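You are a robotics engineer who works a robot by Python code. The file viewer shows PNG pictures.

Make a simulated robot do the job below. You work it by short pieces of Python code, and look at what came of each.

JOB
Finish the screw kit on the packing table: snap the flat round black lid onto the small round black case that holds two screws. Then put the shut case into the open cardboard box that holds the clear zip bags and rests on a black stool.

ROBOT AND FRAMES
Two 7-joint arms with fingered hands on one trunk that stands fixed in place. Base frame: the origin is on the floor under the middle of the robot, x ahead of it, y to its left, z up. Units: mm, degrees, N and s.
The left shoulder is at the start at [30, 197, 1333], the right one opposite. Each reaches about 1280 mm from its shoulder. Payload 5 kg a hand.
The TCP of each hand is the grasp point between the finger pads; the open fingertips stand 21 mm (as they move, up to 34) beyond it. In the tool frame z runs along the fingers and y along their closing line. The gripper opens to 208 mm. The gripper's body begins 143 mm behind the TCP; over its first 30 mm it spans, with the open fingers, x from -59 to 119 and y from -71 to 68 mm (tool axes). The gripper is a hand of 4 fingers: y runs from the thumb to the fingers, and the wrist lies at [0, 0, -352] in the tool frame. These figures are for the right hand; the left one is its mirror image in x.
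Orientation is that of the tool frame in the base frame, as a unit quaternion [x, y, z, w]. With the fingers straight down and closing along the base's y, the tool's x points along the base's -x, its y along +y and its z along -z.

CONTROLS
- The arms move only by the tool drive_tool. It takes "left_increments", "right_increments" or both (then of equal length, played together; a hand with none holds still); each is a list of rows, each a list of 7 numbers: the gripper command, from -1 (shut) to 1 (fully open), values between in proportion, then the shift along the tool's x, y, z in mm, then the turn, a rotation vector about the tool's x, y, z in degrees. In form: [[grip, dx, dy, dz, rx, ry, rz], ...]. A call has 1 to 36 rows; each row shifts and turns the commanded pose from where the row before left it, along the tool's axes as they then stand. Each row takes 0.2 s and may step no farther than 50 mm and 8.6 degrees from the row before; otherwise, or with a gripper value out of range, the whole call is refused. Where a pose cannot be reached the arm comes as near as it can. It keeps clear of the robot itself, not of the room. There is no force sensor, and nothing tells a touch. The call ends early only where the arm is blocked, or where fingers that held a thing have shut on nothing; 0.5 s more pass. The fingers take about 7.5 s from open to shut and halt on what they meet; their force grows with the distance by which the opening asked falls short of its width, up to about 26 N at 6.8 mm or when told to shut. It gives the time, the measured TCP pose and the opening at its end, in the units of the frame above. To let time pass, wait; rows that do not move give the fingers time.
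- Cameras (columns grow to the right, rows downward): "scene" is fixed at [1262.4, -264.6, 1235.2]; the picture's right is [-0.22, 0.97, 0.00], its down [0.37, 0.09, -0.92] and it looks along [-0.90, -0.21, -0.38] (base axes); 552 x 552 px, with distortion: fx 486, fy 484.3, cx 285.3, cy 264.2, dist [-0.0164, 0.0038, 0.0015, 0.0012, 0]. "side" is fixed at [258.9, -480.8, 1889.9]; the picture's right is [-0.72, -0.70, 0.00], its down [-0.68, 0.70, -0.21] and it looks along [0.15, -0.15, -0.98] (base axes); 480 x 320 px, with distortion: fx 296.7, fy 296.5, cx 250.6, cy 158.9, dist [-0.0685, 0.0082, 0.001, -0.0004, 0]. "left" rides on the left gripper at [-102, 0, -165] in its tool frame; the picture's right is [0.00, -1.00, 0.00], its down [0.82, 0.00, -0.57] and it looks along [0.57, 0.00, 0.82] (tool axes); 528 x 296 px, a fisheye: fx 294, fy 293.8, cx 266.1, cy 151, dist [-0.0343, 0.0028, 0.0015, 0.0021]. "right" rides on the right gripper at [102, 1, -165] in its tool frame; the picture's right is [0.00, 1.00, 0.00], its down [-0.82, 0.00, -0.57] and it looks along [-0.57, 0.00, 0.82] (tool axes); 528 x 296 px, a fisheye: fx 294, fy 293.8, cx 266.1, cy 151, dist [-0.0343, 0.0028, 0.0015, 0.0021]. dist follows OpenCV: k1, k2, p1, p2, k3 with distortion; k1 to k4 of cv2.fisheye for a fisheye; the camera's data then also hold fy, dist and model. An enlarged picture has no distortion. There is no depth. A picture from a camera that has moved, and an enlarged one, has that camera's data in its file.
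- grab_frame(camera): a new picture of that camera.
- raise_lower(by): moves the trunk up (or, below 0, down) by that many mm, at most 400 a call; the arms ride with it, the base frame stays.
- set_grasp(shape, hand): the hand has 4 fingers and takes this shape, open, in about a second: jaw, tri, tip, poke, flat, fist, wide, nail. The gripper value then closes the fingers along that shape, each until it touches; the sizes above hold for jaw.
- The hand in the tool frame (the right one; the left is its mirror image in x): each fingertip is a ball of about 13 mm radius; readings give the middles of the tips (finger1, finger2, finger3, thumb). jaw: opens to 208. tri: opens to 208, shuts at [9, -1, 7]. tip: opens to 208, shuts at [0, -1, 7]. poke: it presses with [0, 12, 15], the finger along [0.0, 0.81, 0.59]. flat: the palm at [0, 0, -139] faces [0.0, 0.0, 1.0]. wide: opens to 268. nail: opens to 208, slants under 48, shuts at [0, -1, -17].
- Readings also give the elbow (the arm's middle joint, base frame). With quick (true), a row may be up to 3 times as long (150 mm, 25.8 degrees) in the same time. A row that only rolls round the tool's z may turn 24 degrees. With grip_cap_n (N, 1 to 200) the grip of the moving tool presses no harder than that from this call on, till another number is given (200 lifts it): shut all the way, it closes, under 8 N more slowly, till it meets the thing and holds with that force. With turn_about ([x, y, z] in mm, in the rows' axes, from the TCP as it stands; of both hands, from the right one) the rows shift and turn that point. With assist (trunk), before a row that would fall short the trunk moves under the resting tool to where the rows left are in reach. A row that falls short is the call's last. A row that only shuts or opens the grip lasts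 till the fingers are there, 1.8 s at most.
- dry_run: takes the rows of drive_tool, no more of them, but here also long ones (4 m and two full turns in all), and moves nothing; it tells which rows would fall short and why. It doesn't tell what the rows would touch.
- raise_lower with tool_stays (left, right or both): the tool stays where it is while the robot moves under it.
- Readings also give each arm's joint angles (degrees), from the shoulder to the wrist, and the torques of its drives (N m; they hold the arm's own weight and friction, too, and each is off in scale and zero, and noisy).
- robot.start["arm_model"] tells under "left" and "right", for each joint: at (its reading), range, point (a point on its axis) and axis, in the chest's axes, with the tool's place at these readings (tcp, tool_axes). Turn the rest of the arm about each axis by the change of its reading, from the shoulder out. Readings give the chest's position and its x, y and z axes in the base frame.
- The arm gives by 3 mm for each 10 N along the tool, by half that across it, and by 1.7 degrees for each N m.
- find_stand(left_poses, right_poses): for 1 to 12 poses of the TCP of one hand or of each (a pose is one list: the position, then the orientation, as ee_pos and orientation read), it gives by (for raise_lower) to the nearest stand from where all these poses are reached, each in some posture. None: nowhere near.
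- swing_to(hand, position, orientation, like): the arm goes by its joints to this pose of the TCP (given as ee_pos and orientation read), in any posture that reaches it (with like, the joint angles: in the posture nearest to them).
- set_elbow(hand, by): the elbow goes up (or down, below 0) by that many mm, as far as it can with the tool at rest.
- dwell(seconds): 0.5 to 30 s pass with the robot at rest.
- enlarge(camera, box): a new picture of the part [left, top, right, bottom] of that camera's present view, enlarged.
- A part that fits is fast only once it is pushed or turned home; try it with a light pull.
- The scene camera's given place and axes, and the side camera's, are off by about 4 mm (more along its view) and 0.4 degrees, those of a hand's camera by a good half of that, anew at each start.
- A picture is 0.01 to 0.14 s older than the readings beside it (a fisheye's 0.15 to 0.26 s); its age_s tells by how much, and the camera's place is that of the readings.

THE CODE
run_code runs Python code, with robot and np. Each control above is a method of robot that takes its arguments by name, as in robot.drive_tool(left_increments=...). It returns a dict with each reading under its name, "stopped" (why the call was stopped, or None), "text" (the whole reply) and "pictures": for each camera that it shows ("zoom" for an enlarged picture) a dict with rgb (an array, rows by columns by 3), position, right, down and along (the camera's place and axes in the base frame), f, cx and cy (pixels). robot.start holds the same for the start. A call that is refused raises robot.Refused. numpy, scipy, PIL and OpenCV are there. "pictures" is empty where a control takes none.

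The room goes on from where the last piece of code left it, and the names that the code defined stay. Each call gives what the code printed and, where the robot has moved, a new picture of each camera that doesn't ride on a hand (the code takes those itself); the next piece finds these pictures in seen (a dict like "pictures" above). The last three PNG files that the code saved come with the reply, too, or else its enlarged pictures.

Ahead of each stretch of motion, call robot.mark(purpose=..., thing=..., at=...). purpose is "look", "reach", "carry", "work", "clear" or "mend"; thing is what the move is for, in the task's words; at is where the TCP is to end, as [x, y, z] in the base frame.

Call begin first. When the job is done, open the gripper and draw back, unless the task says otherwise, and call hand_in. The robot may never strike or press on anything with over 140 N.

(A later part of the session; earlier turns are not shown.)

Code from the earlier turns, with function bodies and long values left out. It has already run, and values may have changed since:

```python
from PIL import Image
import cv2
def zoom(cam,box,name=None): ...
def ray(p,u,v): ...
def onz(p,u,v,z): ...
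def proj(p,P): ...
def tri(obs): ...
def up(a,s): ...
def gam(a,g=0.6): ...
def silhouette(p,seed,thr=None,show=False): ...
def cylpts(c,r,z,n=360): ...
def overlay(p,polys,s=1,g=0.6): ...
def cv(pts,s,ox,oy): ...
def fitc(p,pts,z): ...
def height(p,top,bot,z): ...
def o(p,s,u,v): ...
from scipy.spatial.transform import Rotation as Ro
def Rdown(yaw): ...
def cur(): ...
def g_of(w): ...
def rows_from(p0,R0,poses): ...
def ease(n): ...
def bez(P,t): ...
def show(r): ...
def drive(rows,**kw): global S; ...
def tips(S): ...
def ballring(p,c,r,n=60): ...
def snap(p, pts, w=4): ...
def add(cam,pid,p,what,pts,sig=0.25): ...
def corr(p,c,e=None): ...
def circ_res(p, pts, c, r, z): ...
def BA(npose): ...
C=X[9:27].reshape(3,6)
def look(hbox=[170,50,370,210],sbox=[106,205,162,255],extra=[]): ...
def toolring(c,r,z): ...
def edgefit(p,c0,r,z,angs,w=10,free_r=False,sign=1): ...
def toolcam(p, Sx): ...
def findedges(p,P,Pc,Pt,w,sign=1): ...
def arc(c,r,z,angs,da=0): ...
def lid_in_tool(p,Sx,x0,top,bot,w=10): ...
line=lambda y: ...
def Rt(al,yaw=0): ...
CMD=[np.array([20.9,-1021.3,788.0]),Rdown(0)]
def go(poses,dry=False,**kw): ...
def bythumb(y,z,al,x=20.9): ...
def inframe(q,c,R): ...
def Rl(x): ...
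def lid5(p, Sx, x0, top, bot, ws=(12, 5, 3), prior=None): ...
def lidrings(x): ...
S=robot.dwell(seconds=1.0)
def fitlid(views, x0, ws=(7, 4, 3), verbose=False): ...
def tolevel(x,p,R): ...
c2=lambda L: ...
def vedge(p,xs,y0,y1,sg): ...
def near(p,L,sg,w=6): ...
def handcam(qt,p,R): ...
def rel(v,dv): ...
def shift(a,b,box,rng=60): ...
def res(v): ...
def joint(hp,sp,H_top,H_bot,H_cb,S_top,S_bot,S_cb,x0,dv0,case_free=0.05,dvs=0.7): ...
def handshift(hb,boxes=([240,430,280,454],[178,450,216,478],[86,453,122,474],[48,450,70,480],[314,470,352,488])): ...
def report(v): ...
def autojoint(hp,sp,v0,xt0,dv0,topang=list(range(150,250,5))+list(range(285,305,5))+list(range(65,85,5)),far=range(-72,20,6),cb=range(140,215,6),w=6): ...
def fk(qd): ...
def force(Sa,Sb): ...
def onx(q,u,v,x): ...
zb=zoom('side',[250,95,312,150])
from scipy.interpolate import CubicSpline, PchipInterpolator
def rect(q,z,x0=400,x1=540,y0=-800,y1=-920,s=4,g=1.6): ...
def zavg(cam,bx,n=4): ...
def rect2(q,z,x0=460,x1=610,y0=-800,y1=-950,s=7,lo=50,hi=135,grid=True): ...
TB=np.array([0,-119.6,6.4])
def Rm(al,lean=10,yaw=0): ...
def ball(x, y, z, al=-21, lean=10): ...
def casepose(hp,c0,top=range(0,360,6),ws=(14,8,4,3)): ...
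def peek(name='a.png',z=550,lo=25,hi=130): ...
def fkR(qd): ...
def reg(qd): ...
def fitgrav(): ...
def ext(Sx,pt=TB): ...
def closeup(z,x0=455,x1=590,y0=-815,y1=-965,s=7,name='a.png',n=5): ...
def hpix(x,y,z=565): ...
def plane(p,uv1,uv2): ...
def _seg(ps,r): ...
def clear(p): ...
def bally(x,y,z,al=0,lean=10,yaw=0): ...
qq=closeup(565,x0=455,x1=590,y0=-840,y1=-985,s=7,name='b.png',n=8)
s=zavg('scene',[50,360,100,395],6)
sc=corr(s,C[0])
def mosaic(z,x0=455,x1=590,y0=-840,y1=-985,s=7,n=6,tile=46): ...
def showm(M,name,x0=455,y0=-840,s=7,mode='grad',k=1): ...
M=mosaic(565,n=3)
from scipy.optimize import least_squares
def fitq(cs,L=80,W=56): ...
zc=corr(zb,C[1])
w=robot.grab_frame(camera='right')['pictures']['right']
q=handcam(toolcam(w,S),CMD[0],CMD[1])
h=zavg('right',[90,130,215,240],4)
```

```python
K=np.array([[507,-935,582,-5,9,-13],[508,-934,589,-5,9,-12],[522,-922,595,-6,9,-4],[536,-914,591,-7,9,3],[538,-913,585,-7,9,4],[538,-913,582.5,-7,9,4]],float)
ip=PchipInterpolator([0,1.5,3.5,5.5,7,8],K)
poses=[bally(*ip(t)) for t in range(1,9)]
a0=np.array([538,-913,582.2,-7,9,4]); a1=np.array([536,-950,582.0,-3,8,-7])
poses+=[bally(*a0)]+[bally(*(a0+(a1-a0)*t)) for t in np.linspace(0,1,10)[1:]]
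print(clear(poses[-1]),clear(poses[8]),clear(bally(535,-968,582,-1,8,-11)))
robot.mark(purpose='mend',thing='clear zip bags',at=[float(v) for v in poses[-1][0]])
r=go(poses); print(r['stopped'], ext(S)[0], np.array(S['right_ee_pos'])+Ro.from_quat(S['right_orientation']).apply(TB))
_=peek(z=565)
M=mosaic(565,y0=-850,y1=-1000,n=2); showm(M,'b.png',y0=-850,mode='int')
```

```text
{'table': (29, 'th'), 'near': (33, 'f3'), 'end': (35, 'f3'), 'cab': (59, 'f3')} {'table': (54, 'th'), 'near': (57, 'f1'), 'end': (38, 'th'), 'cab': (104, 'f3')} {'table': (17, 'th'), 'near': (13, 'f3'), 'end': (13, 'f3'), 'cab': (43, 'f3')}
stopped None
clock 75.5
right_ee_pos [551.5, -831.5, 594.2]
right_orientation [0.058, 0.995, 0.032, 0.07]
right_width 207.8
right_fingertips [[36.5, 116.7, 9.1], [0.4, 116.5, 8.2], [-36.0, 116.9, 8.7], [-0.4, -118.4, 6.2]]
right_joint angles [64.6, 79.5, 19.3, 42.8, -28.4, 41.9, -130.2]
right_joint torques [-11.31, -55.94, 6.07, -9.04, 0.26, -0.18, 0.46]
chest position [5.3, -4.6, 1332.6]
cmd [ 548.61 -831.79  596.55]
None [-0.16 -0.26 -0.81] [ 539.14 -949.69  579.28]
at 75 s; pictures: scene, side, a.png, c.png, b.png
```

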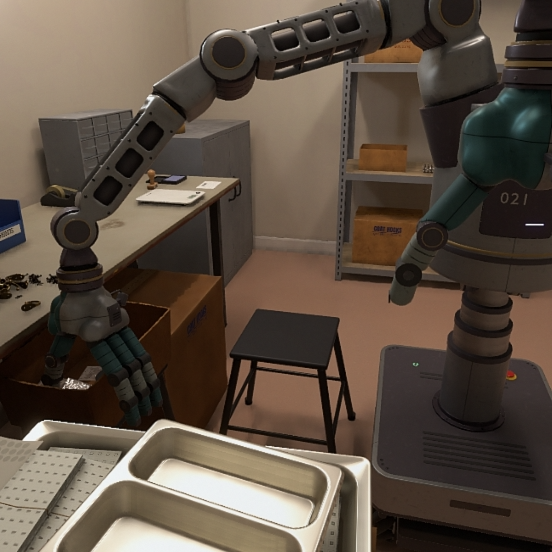

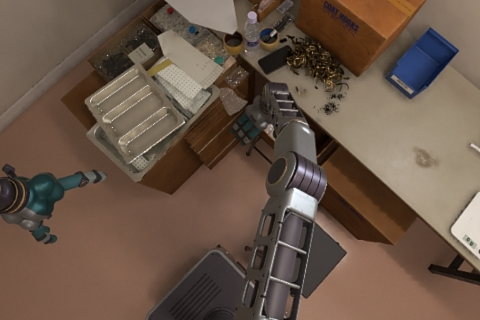

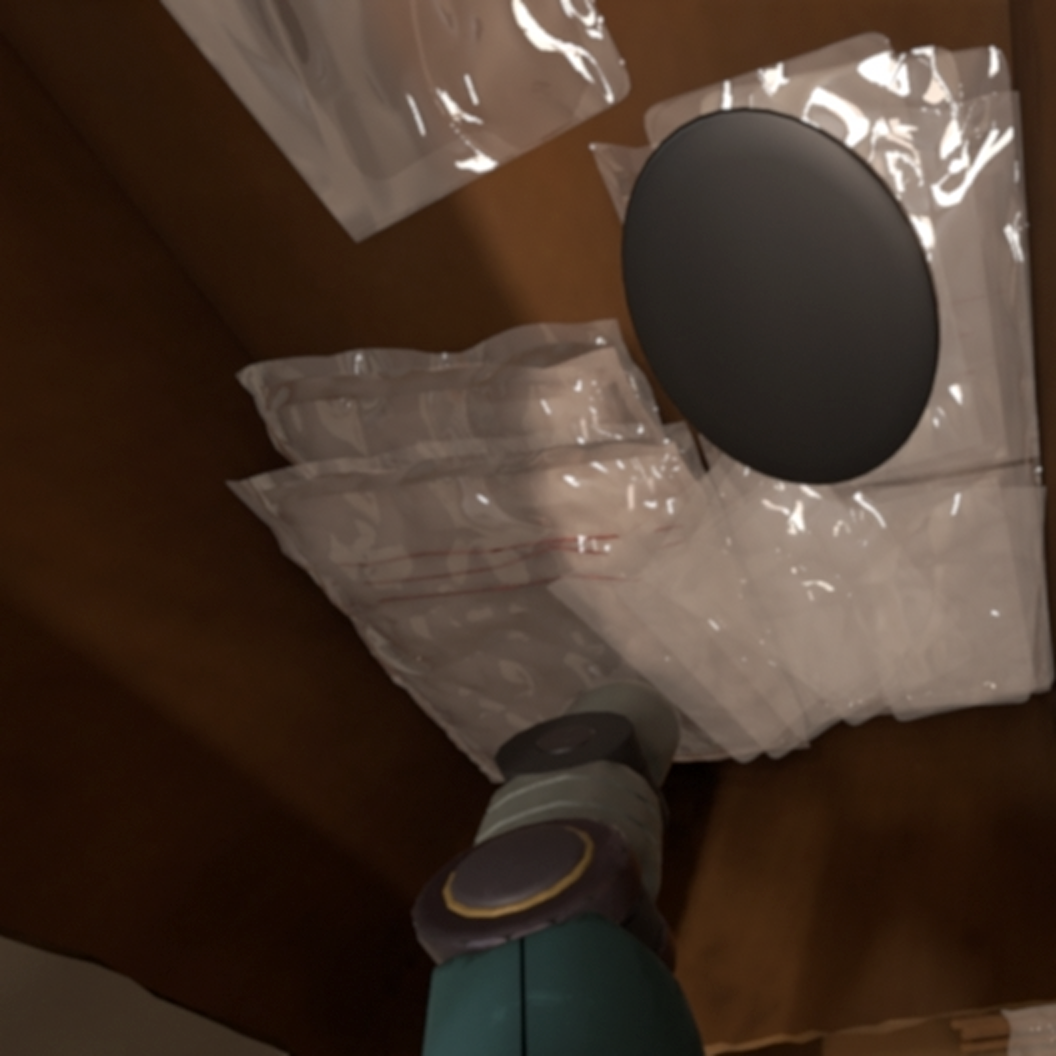

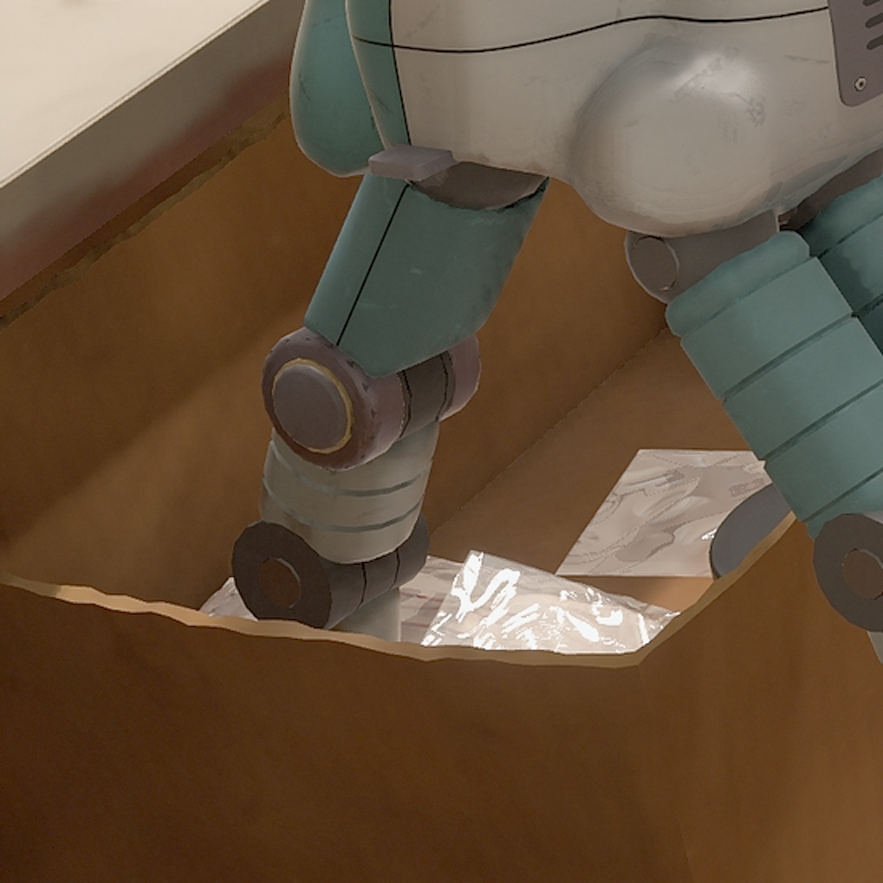

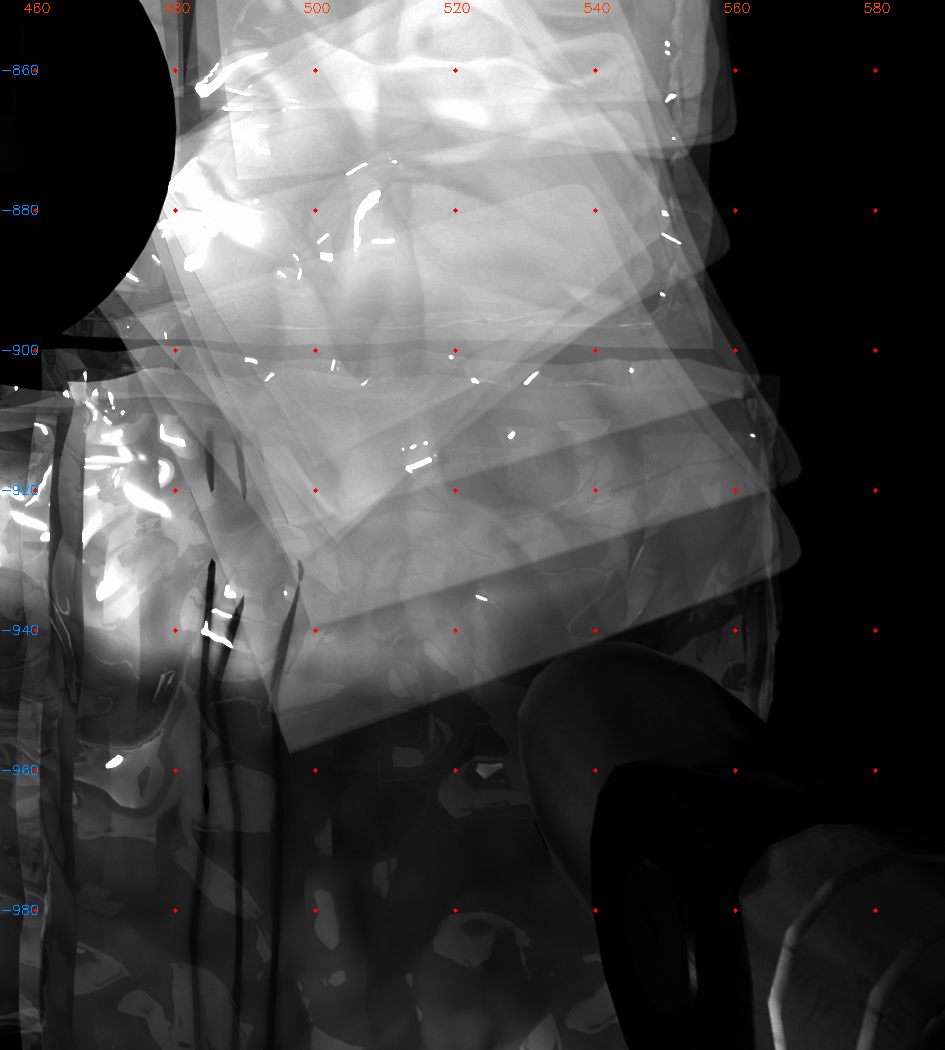

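```python
M=mosaic(565,y0=-820,y1=-970,n=2); showm(M,'b.png',y0=-820,mode='int'); showm(M,'c.png',y0=-820,k=1.3)
qq=closeup(565,name='x.png',n=1); print(qq['position'])
s=zavg('scene',[50,360,100,395],6); sc=corr(s,C[0]); Image.fromarray(gam(up(s['rgb'],2),1.0)).save('a.png')
showm(M,'b.png',y0=-820,mode='int'); showm(M,'c.png',y0=-820,k=1.3)
```

```text
[ 427.08 -827.63  743.11]
at 75 s; pictures: a.png, b.png, c.png
```

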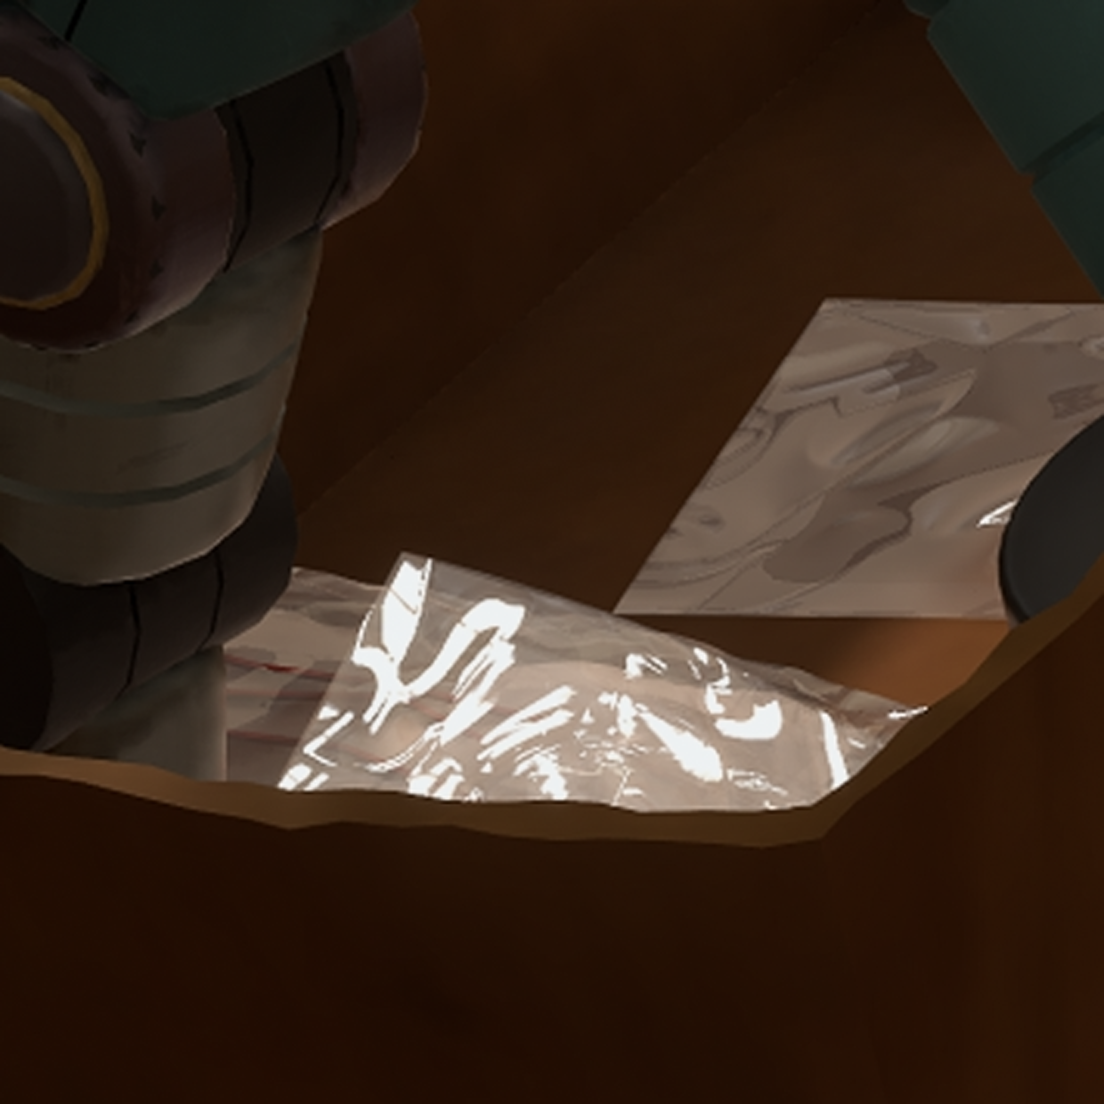

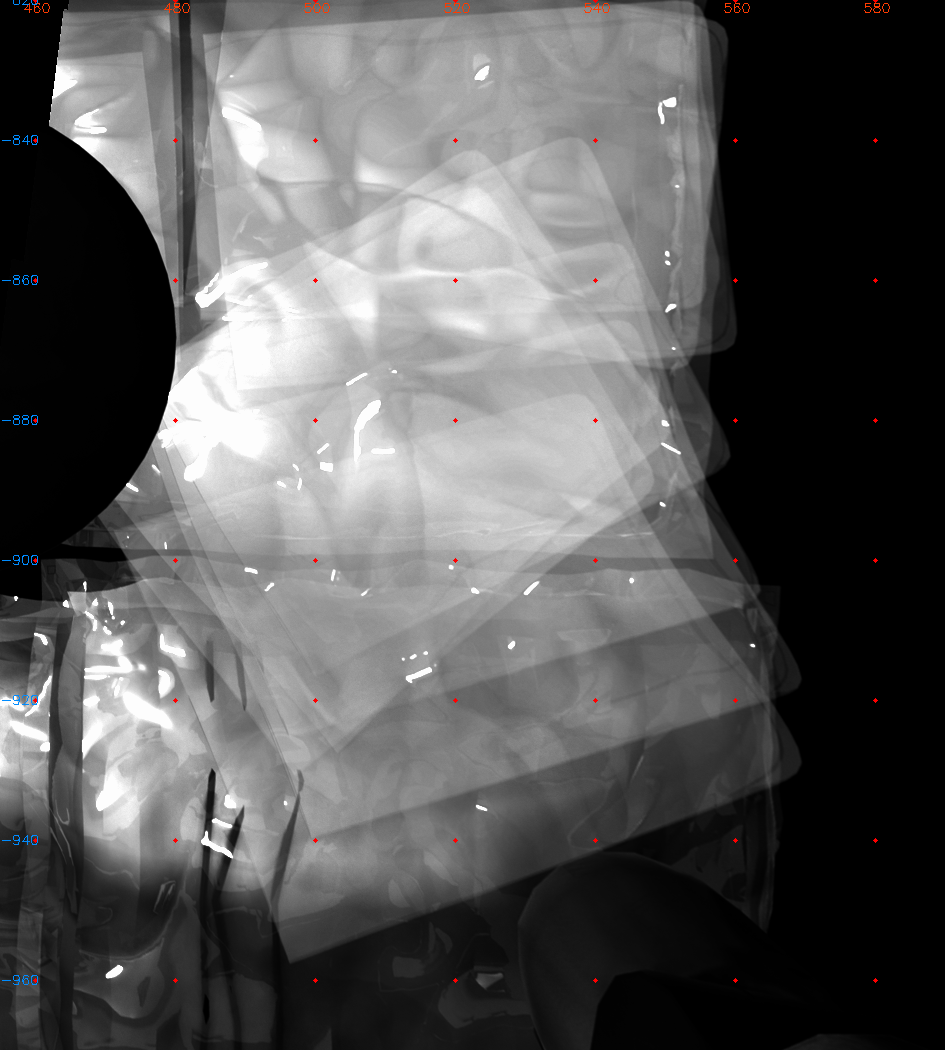

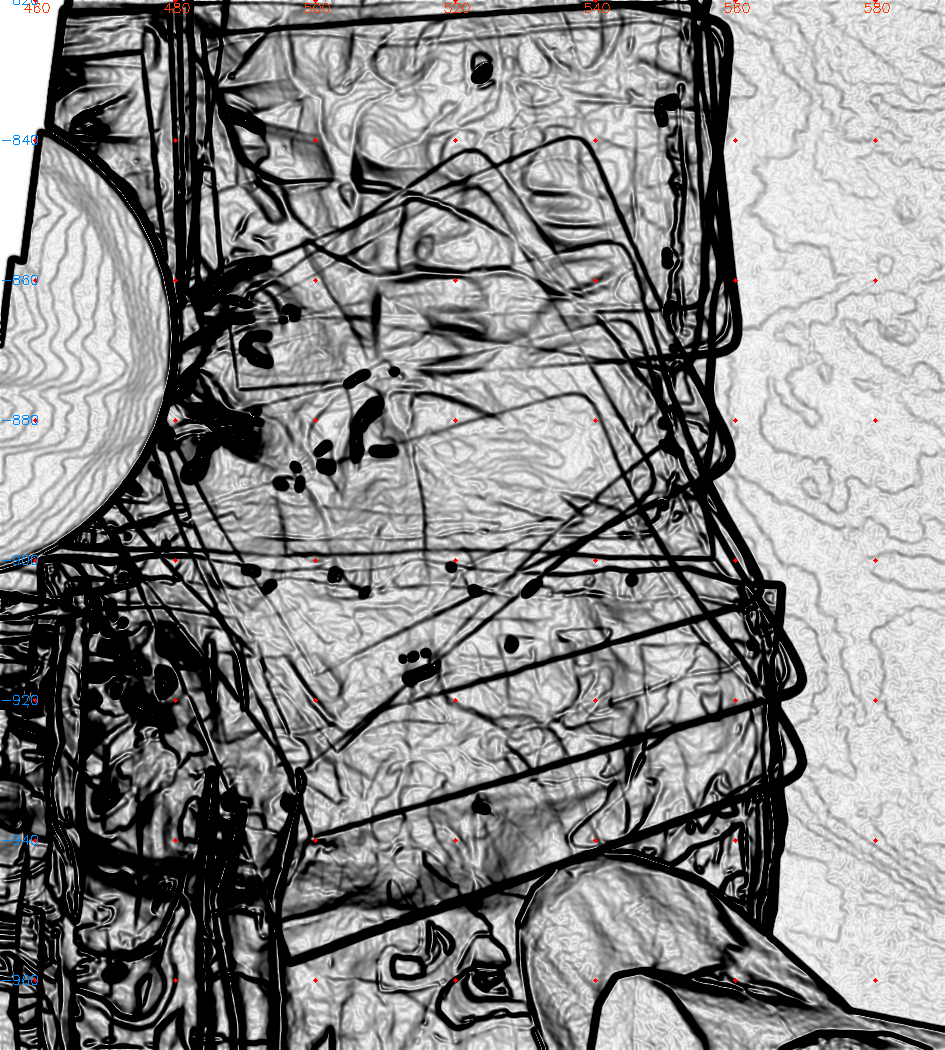

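```python
A,e=tri([(sc,402/2,551/2),(qq,*hpix(496.3,-957.4))]); print(A,e)
n1=plane(sc,(402/2,551/2),(900/2,700/2)); n2=plane(qq,hpix(496.3,-957.4),hpix(481,-917))
d1=np.cross(n1,n2); d1/=np.linalg.norm(d1); d1*=np.sign(d1[1]); print('AD',d1)
n1=plane(sc,(402/2,551/2),(278/2,785/2)); n2=plane(qq,hpix(496.3,-957.4),hpix(530,-945))
d2=np.cross(n1,n2); d2/=np.linalg.norm(d2); d2*=np.sign(d2[0]); print('AB',d2, np.degrees(np.arccos(d1@d2)))
for L,W in ((80,56),(75,50),(78,52)):
    fitq(np.array([(496.3,-957.4),(570.5,-930),(539,-875.5),(472,-895)]),L,W)
    fitq(np.array([(500,-939.5),(570.5,-918),(545,-865),(478,-881)]),L,W)
    fitq(np.array([(489,-875.5),(560,-870),(555,-820),(484,-825)]),L,W)
```

```text
[ 488.92 -943.26  583.34] [np.float64(0.6377248826991279), np.float64(0.6377248826991753)]
AD [-0.28  0.86 -0.42]
AB [ 0.96  0.22 -0.15] 90.76516103905047
[ 521. -914.  561.] [-28.   8.  14.] 0.5 [580. 569. 543. 554.]
[ 529. -903.  555.] [-23.   8.  11.] 1.1 [572. 561. 539. 550.]
[ 533. -850.  544.] [-2.  1.  4.] 0.3 [546. 545. 543. 544.]
[ 513. -905.  579.] [-30.  11.  11.] 0.3 [599. 584. 560. 574.]
[ 519. -895.  574.] [-24.  11.   9.] 1.0 [592. 577. 557. 571.]
[ 523. -847.  565.] [-3.  5.  4.] 0.5 [569. 563. 560. 566.]
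[ 516. -908.  573.] [-30.  11.  11.] 0.3 [593. 578. 553. 568.]
[ 523. -898.  568.] [-24.  11.   9.] 1.0 [586. 571. 550. 564.]
[ 527. -848.  557.] [-3.  5.  4.] 0.5 [562. 556. 553. 559.]
at 75 s; pictures: none, as the robot has not moved
```

```python
K=np.array([[536,-950,582,-3,8,-7],[536,-948,596,-3,8,-6],[535,-930,604,-6,9,-2],[533,-898,598,-10,10,3],[532,-886,587,-11,10,5],[532,-885.5,578,-11,10,5],[532,-885.5,575.5,-11,10,5]],float)
ip=PchipInterpolator([0,1.5,3,5,7,9,10],K)
poses=[bally(*ip(t)) for t in range(1,11)]
K2=np.array([[532,-885.5,575.3,-11,10,5],[532,-895,578.3,-10,10,3],[532,-904,580.8,-9,10,1],[532,-916,581.3,-7.5,9.5,-2]],float)
ip2=PchipInterpolator(-K2[:,1],K2)
poses+=[bally(*ip2(t)) for t in np.linspace(885.5,916,9)[1:]]
print(min(min(v[0] for v in clear(p).values()) for p in poses))
robot.mark(purpose='mend',thing='clear zip bags',at=[float(v) for v in poses[-1][0]])
r=go(poses); print(r['stopped'], ext(S)[0], np.array(S['right_ee_pos'])+Ro.from_quat(S['right_orientation']).apply(TB))
_=peek(z=565)
M=mosaic(565,y0=-835,y1=-985,n=2); showm(M,'b.png',y0=-835,mode='int')
```

```text
24
stopped None
clock 79.5
right_ee_pos [533.6, -798.8, 602.5]
right_orientation [0.014, 0.994, 0.067, 0.085]
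right_width 207.8
right_fingertips [[36.5, 116.7, 9.1], [0.4, 116.5, 8.2], [-36.0, 116.9, 8.7], [-0.4, -118.4, 6.2]]
right_joint angles [68.2, 76.5, 22.4, 50.7, -27.8, 40.8, -136.9]
right_joint torques [-9.4, -54.02, 7.98, -5.92, 0.43, 0.15, 0.36]
chest position [4.9, -4.6, 1332.6]
cmd [ 532.43 -798.33  603.63]
None [-0.36 -0.28  0.54] [ 532.73 -916.44  580.03]
at 80 s; pictures: scene, side, a.png, c.png, b.png
```

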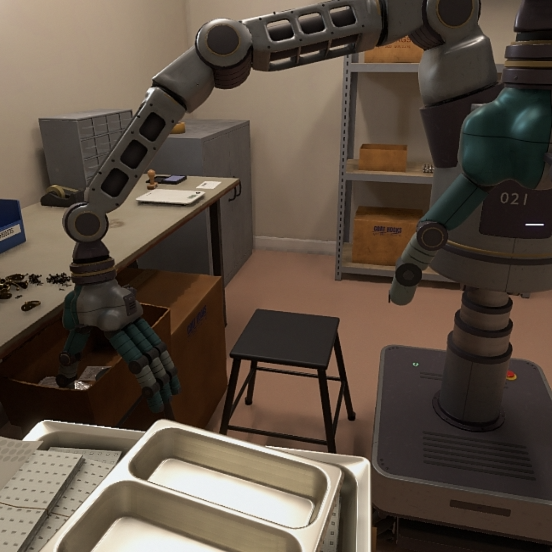

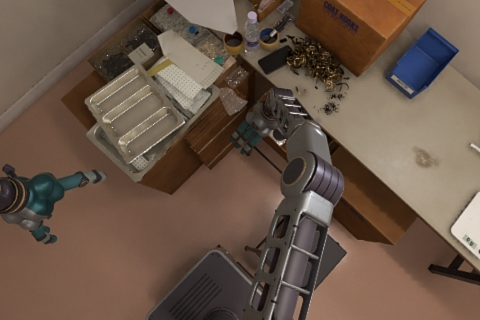

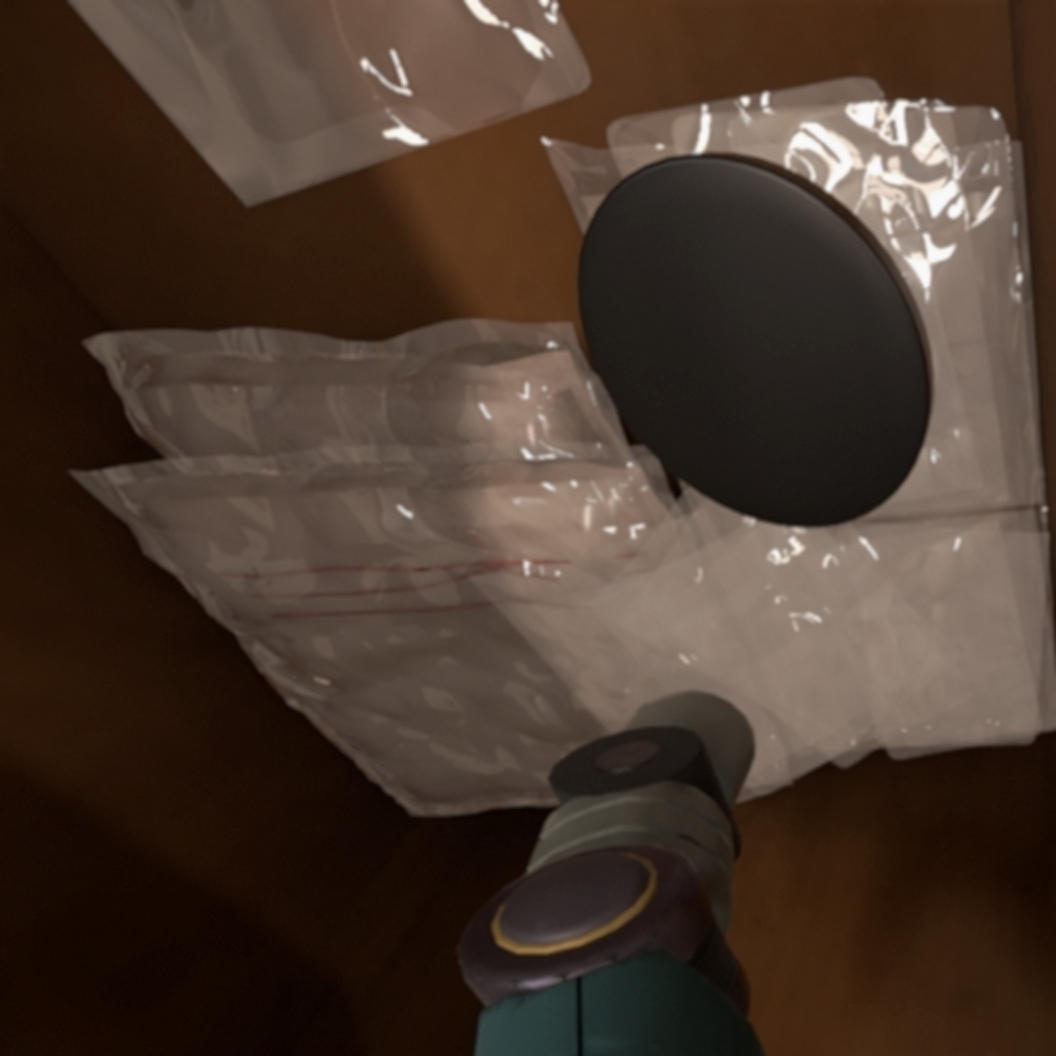

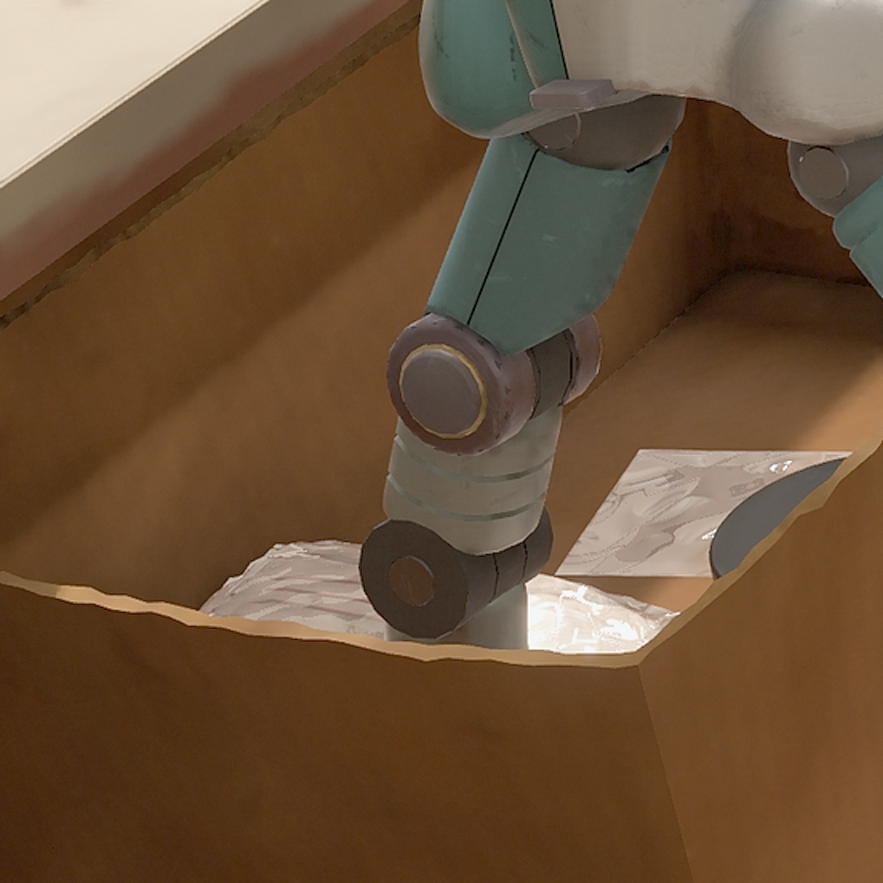

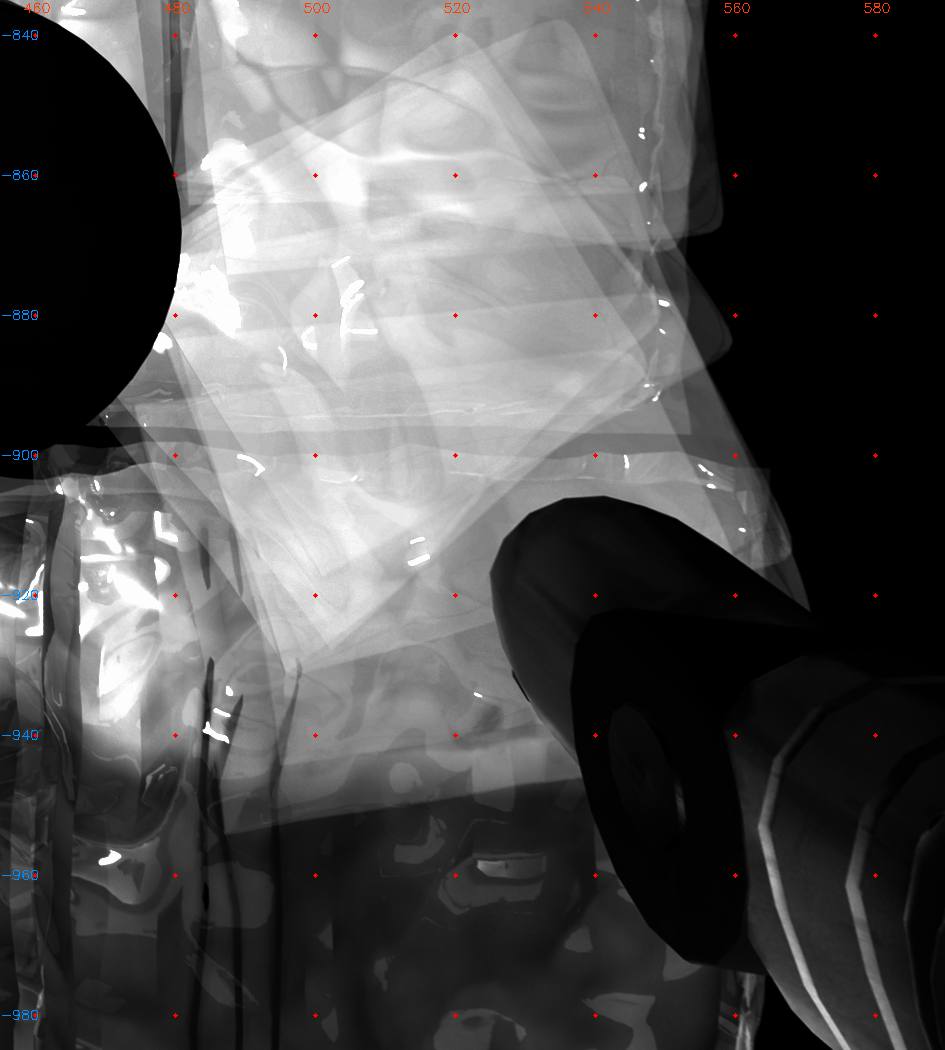

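```python
poses=[bally(532,-916,579.5,-7.5,9.5,-2),bally(532,-916,578,-7.5,9.5,-2),bally(532,-918,577.8,-7.3,9.5,-2),bally(532,-922,577.8,-6.8,9.5,-2),bally(532,-926,577.9,-6.3,9.5,-2),bally(532,-931,578,-5.7,9.5,-2)]
robot.mark(purpose='mend',thing='clear zip bags',at=[float(v) for v in poses[-1][0]])
r=go(poses); print(r['stopped'], ext(S)[0], np.array(S['right_ee_pos'])+Ro.from_quat(S['right_orientation']).apply(TB))
_=peek(z=565)
M=mosaic(565,y0=-835,y1=-985,n=2); showm(M,'b.png',y0=-835,mode='int')
```

```text
stopped None
clock 81.2
right_ee_pos [536.5, -811.3, 595.1]
right_orientation [0.011, 0.995, 0.046, 0.085]
right_width 207.8
right_fingertips [[36.5, 116.7, 9.1], [0.4, 116.5, 8.2], [-36.0, 116.9, 8.7], [0.5, -120.6, 6.6]]
right_joint angles [67.6, 77.1, 21.4, 49.7, -28.7, 39.0, -136.3]
right_joint torques [-7.72, -50.72, 6.32, -6.78, 0.11, 0.5, 0.5]
chest position [4.8, -4.2, 1332.6]
cmd [ 533.06 -812.7   596.68]
None [0.7  0.72 4.48] [ 535.91 -929.79  577.64]
at 86 s; pictures: scene, side, a.png, c.png, b.png
```

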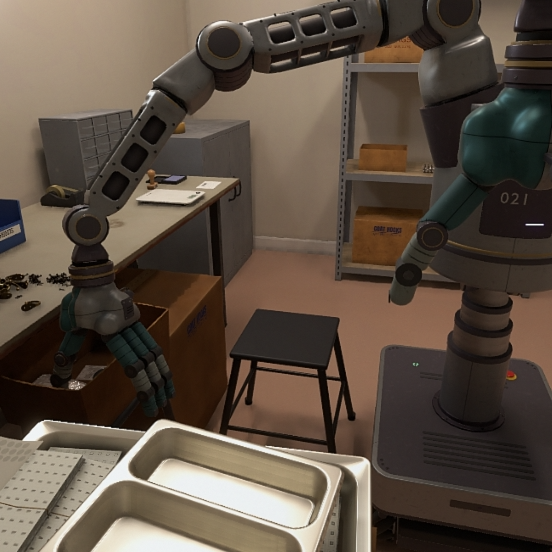

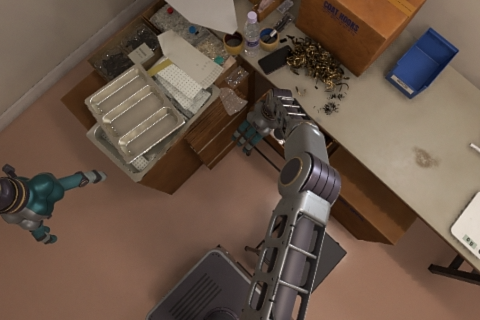

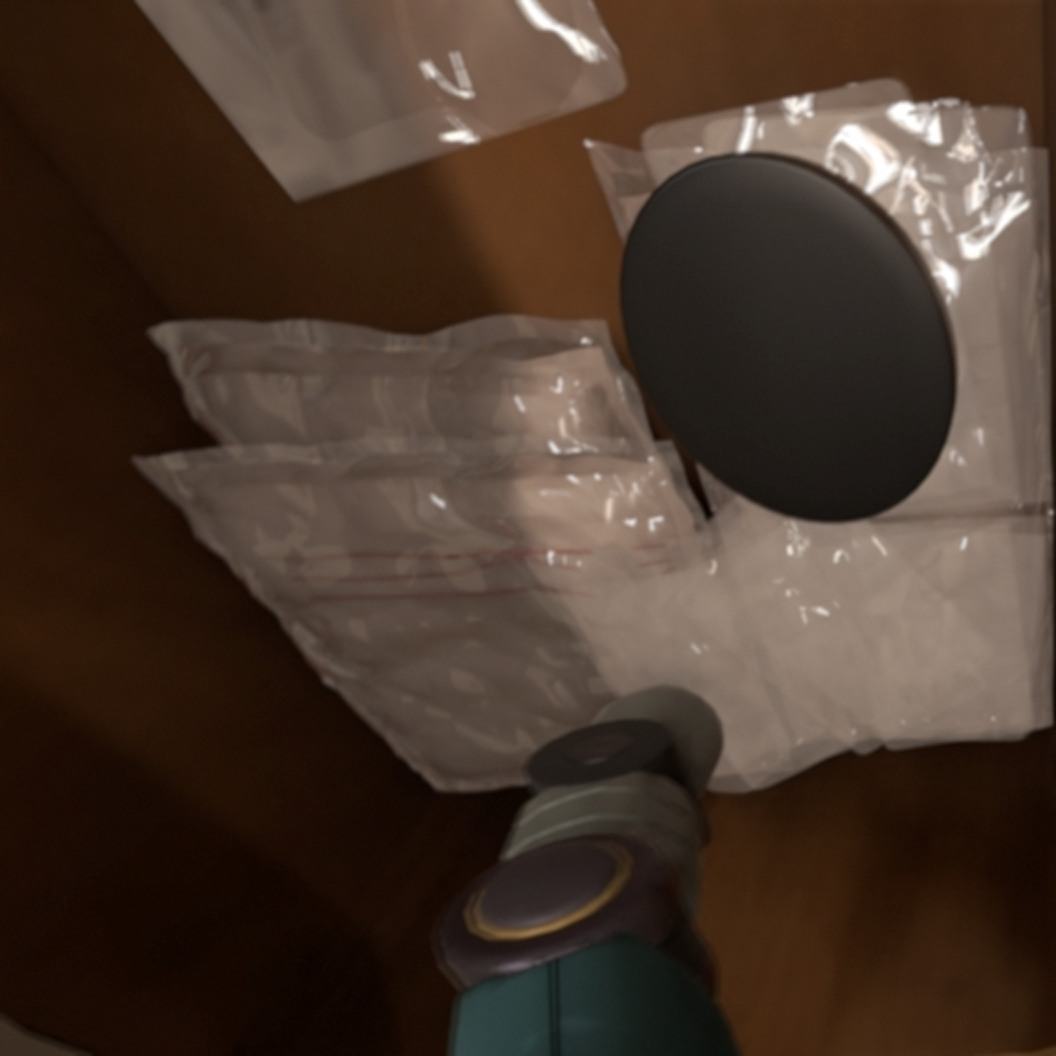

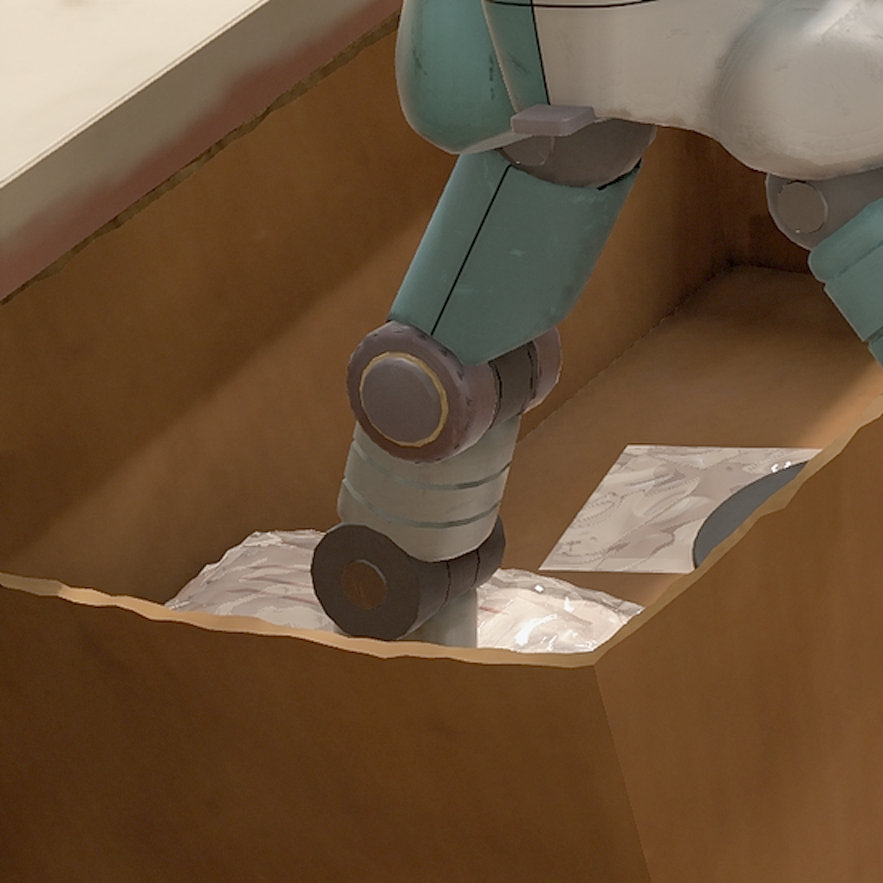

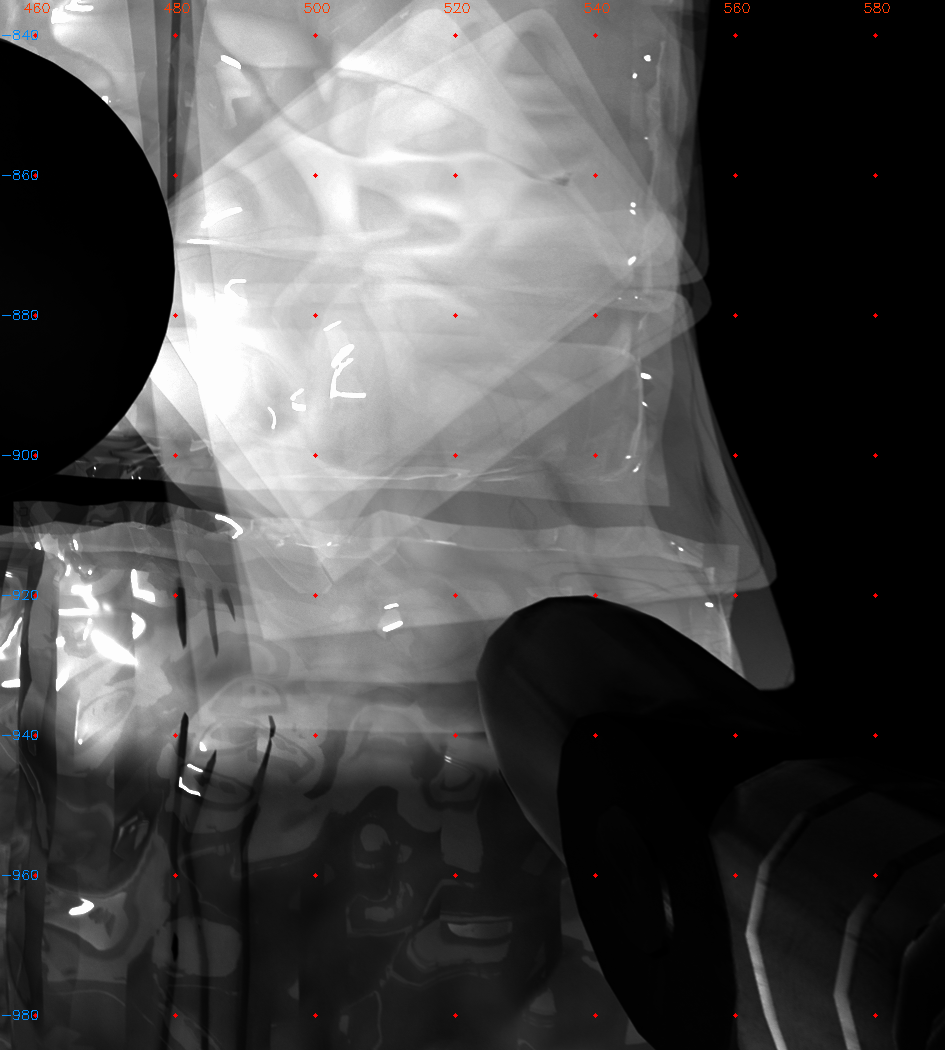

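```python
poses=[bally(533,-930,582,-5.7,9.5,-2),bally(533,-930,592,-5.7,9.5,-2),bally(533,-930,603,-6,9.5,-1),bally(533,-930,608,-6,9.5,0)]
robot.mark(purpose='mend',thing='clear zip bags',at=[float(v) for v in poses[-1][0]])
r=go(poses); print(r['stopped'], ext(S)[0], np.array(S['right_ee_pos'])+Ro.from_quat(S['right_orientation']).apply(TB))
_=peek(z=565); qq=closeup(565,name='b.png',n=1); print(qq['position'])
s=zavg('scene',[50,360,100,395],4); sc=corr(s,C[0]); Image.fromarray(gam(up(s['rgb'],2),1.0)).save('c.png')
M=mosaic(565,y0=-820,y1=-970,n=2); showm(M,'b.png',y0=-820,mode='int')
```

```text
stopped None
clock 87.7
right_ee_pos [532.0, -811.7, 625.1]
right_orientation [-0.004, 0.995, 0.053, 0.083]
right_width 207.7
right_fingertips [[36.5, 116.7, 9.1], [0.4, 116.5, 8.2], [-36.0, 116.9, 8.7], [0.5, -120.6, 6.6]]
right_joint angles [68.4, 73.6, 21.9, 53.5, -28.7, 40.0, -137.3]
right_joint torques [-9.58, -53.79, 8.85, -7.1, 0.42, 0.08, 0.51]
chest position [5.0, -4.8, 1332.6]
cmd [ 529.89 -811.72  626.61]
None [-0.3  -0.52  0.15] [ 535.06 -929.94  606.29]
[ 404.9  -828.25  769.34]
at 88 s; pictures: scene, side, a.png, c.png, b.png
```

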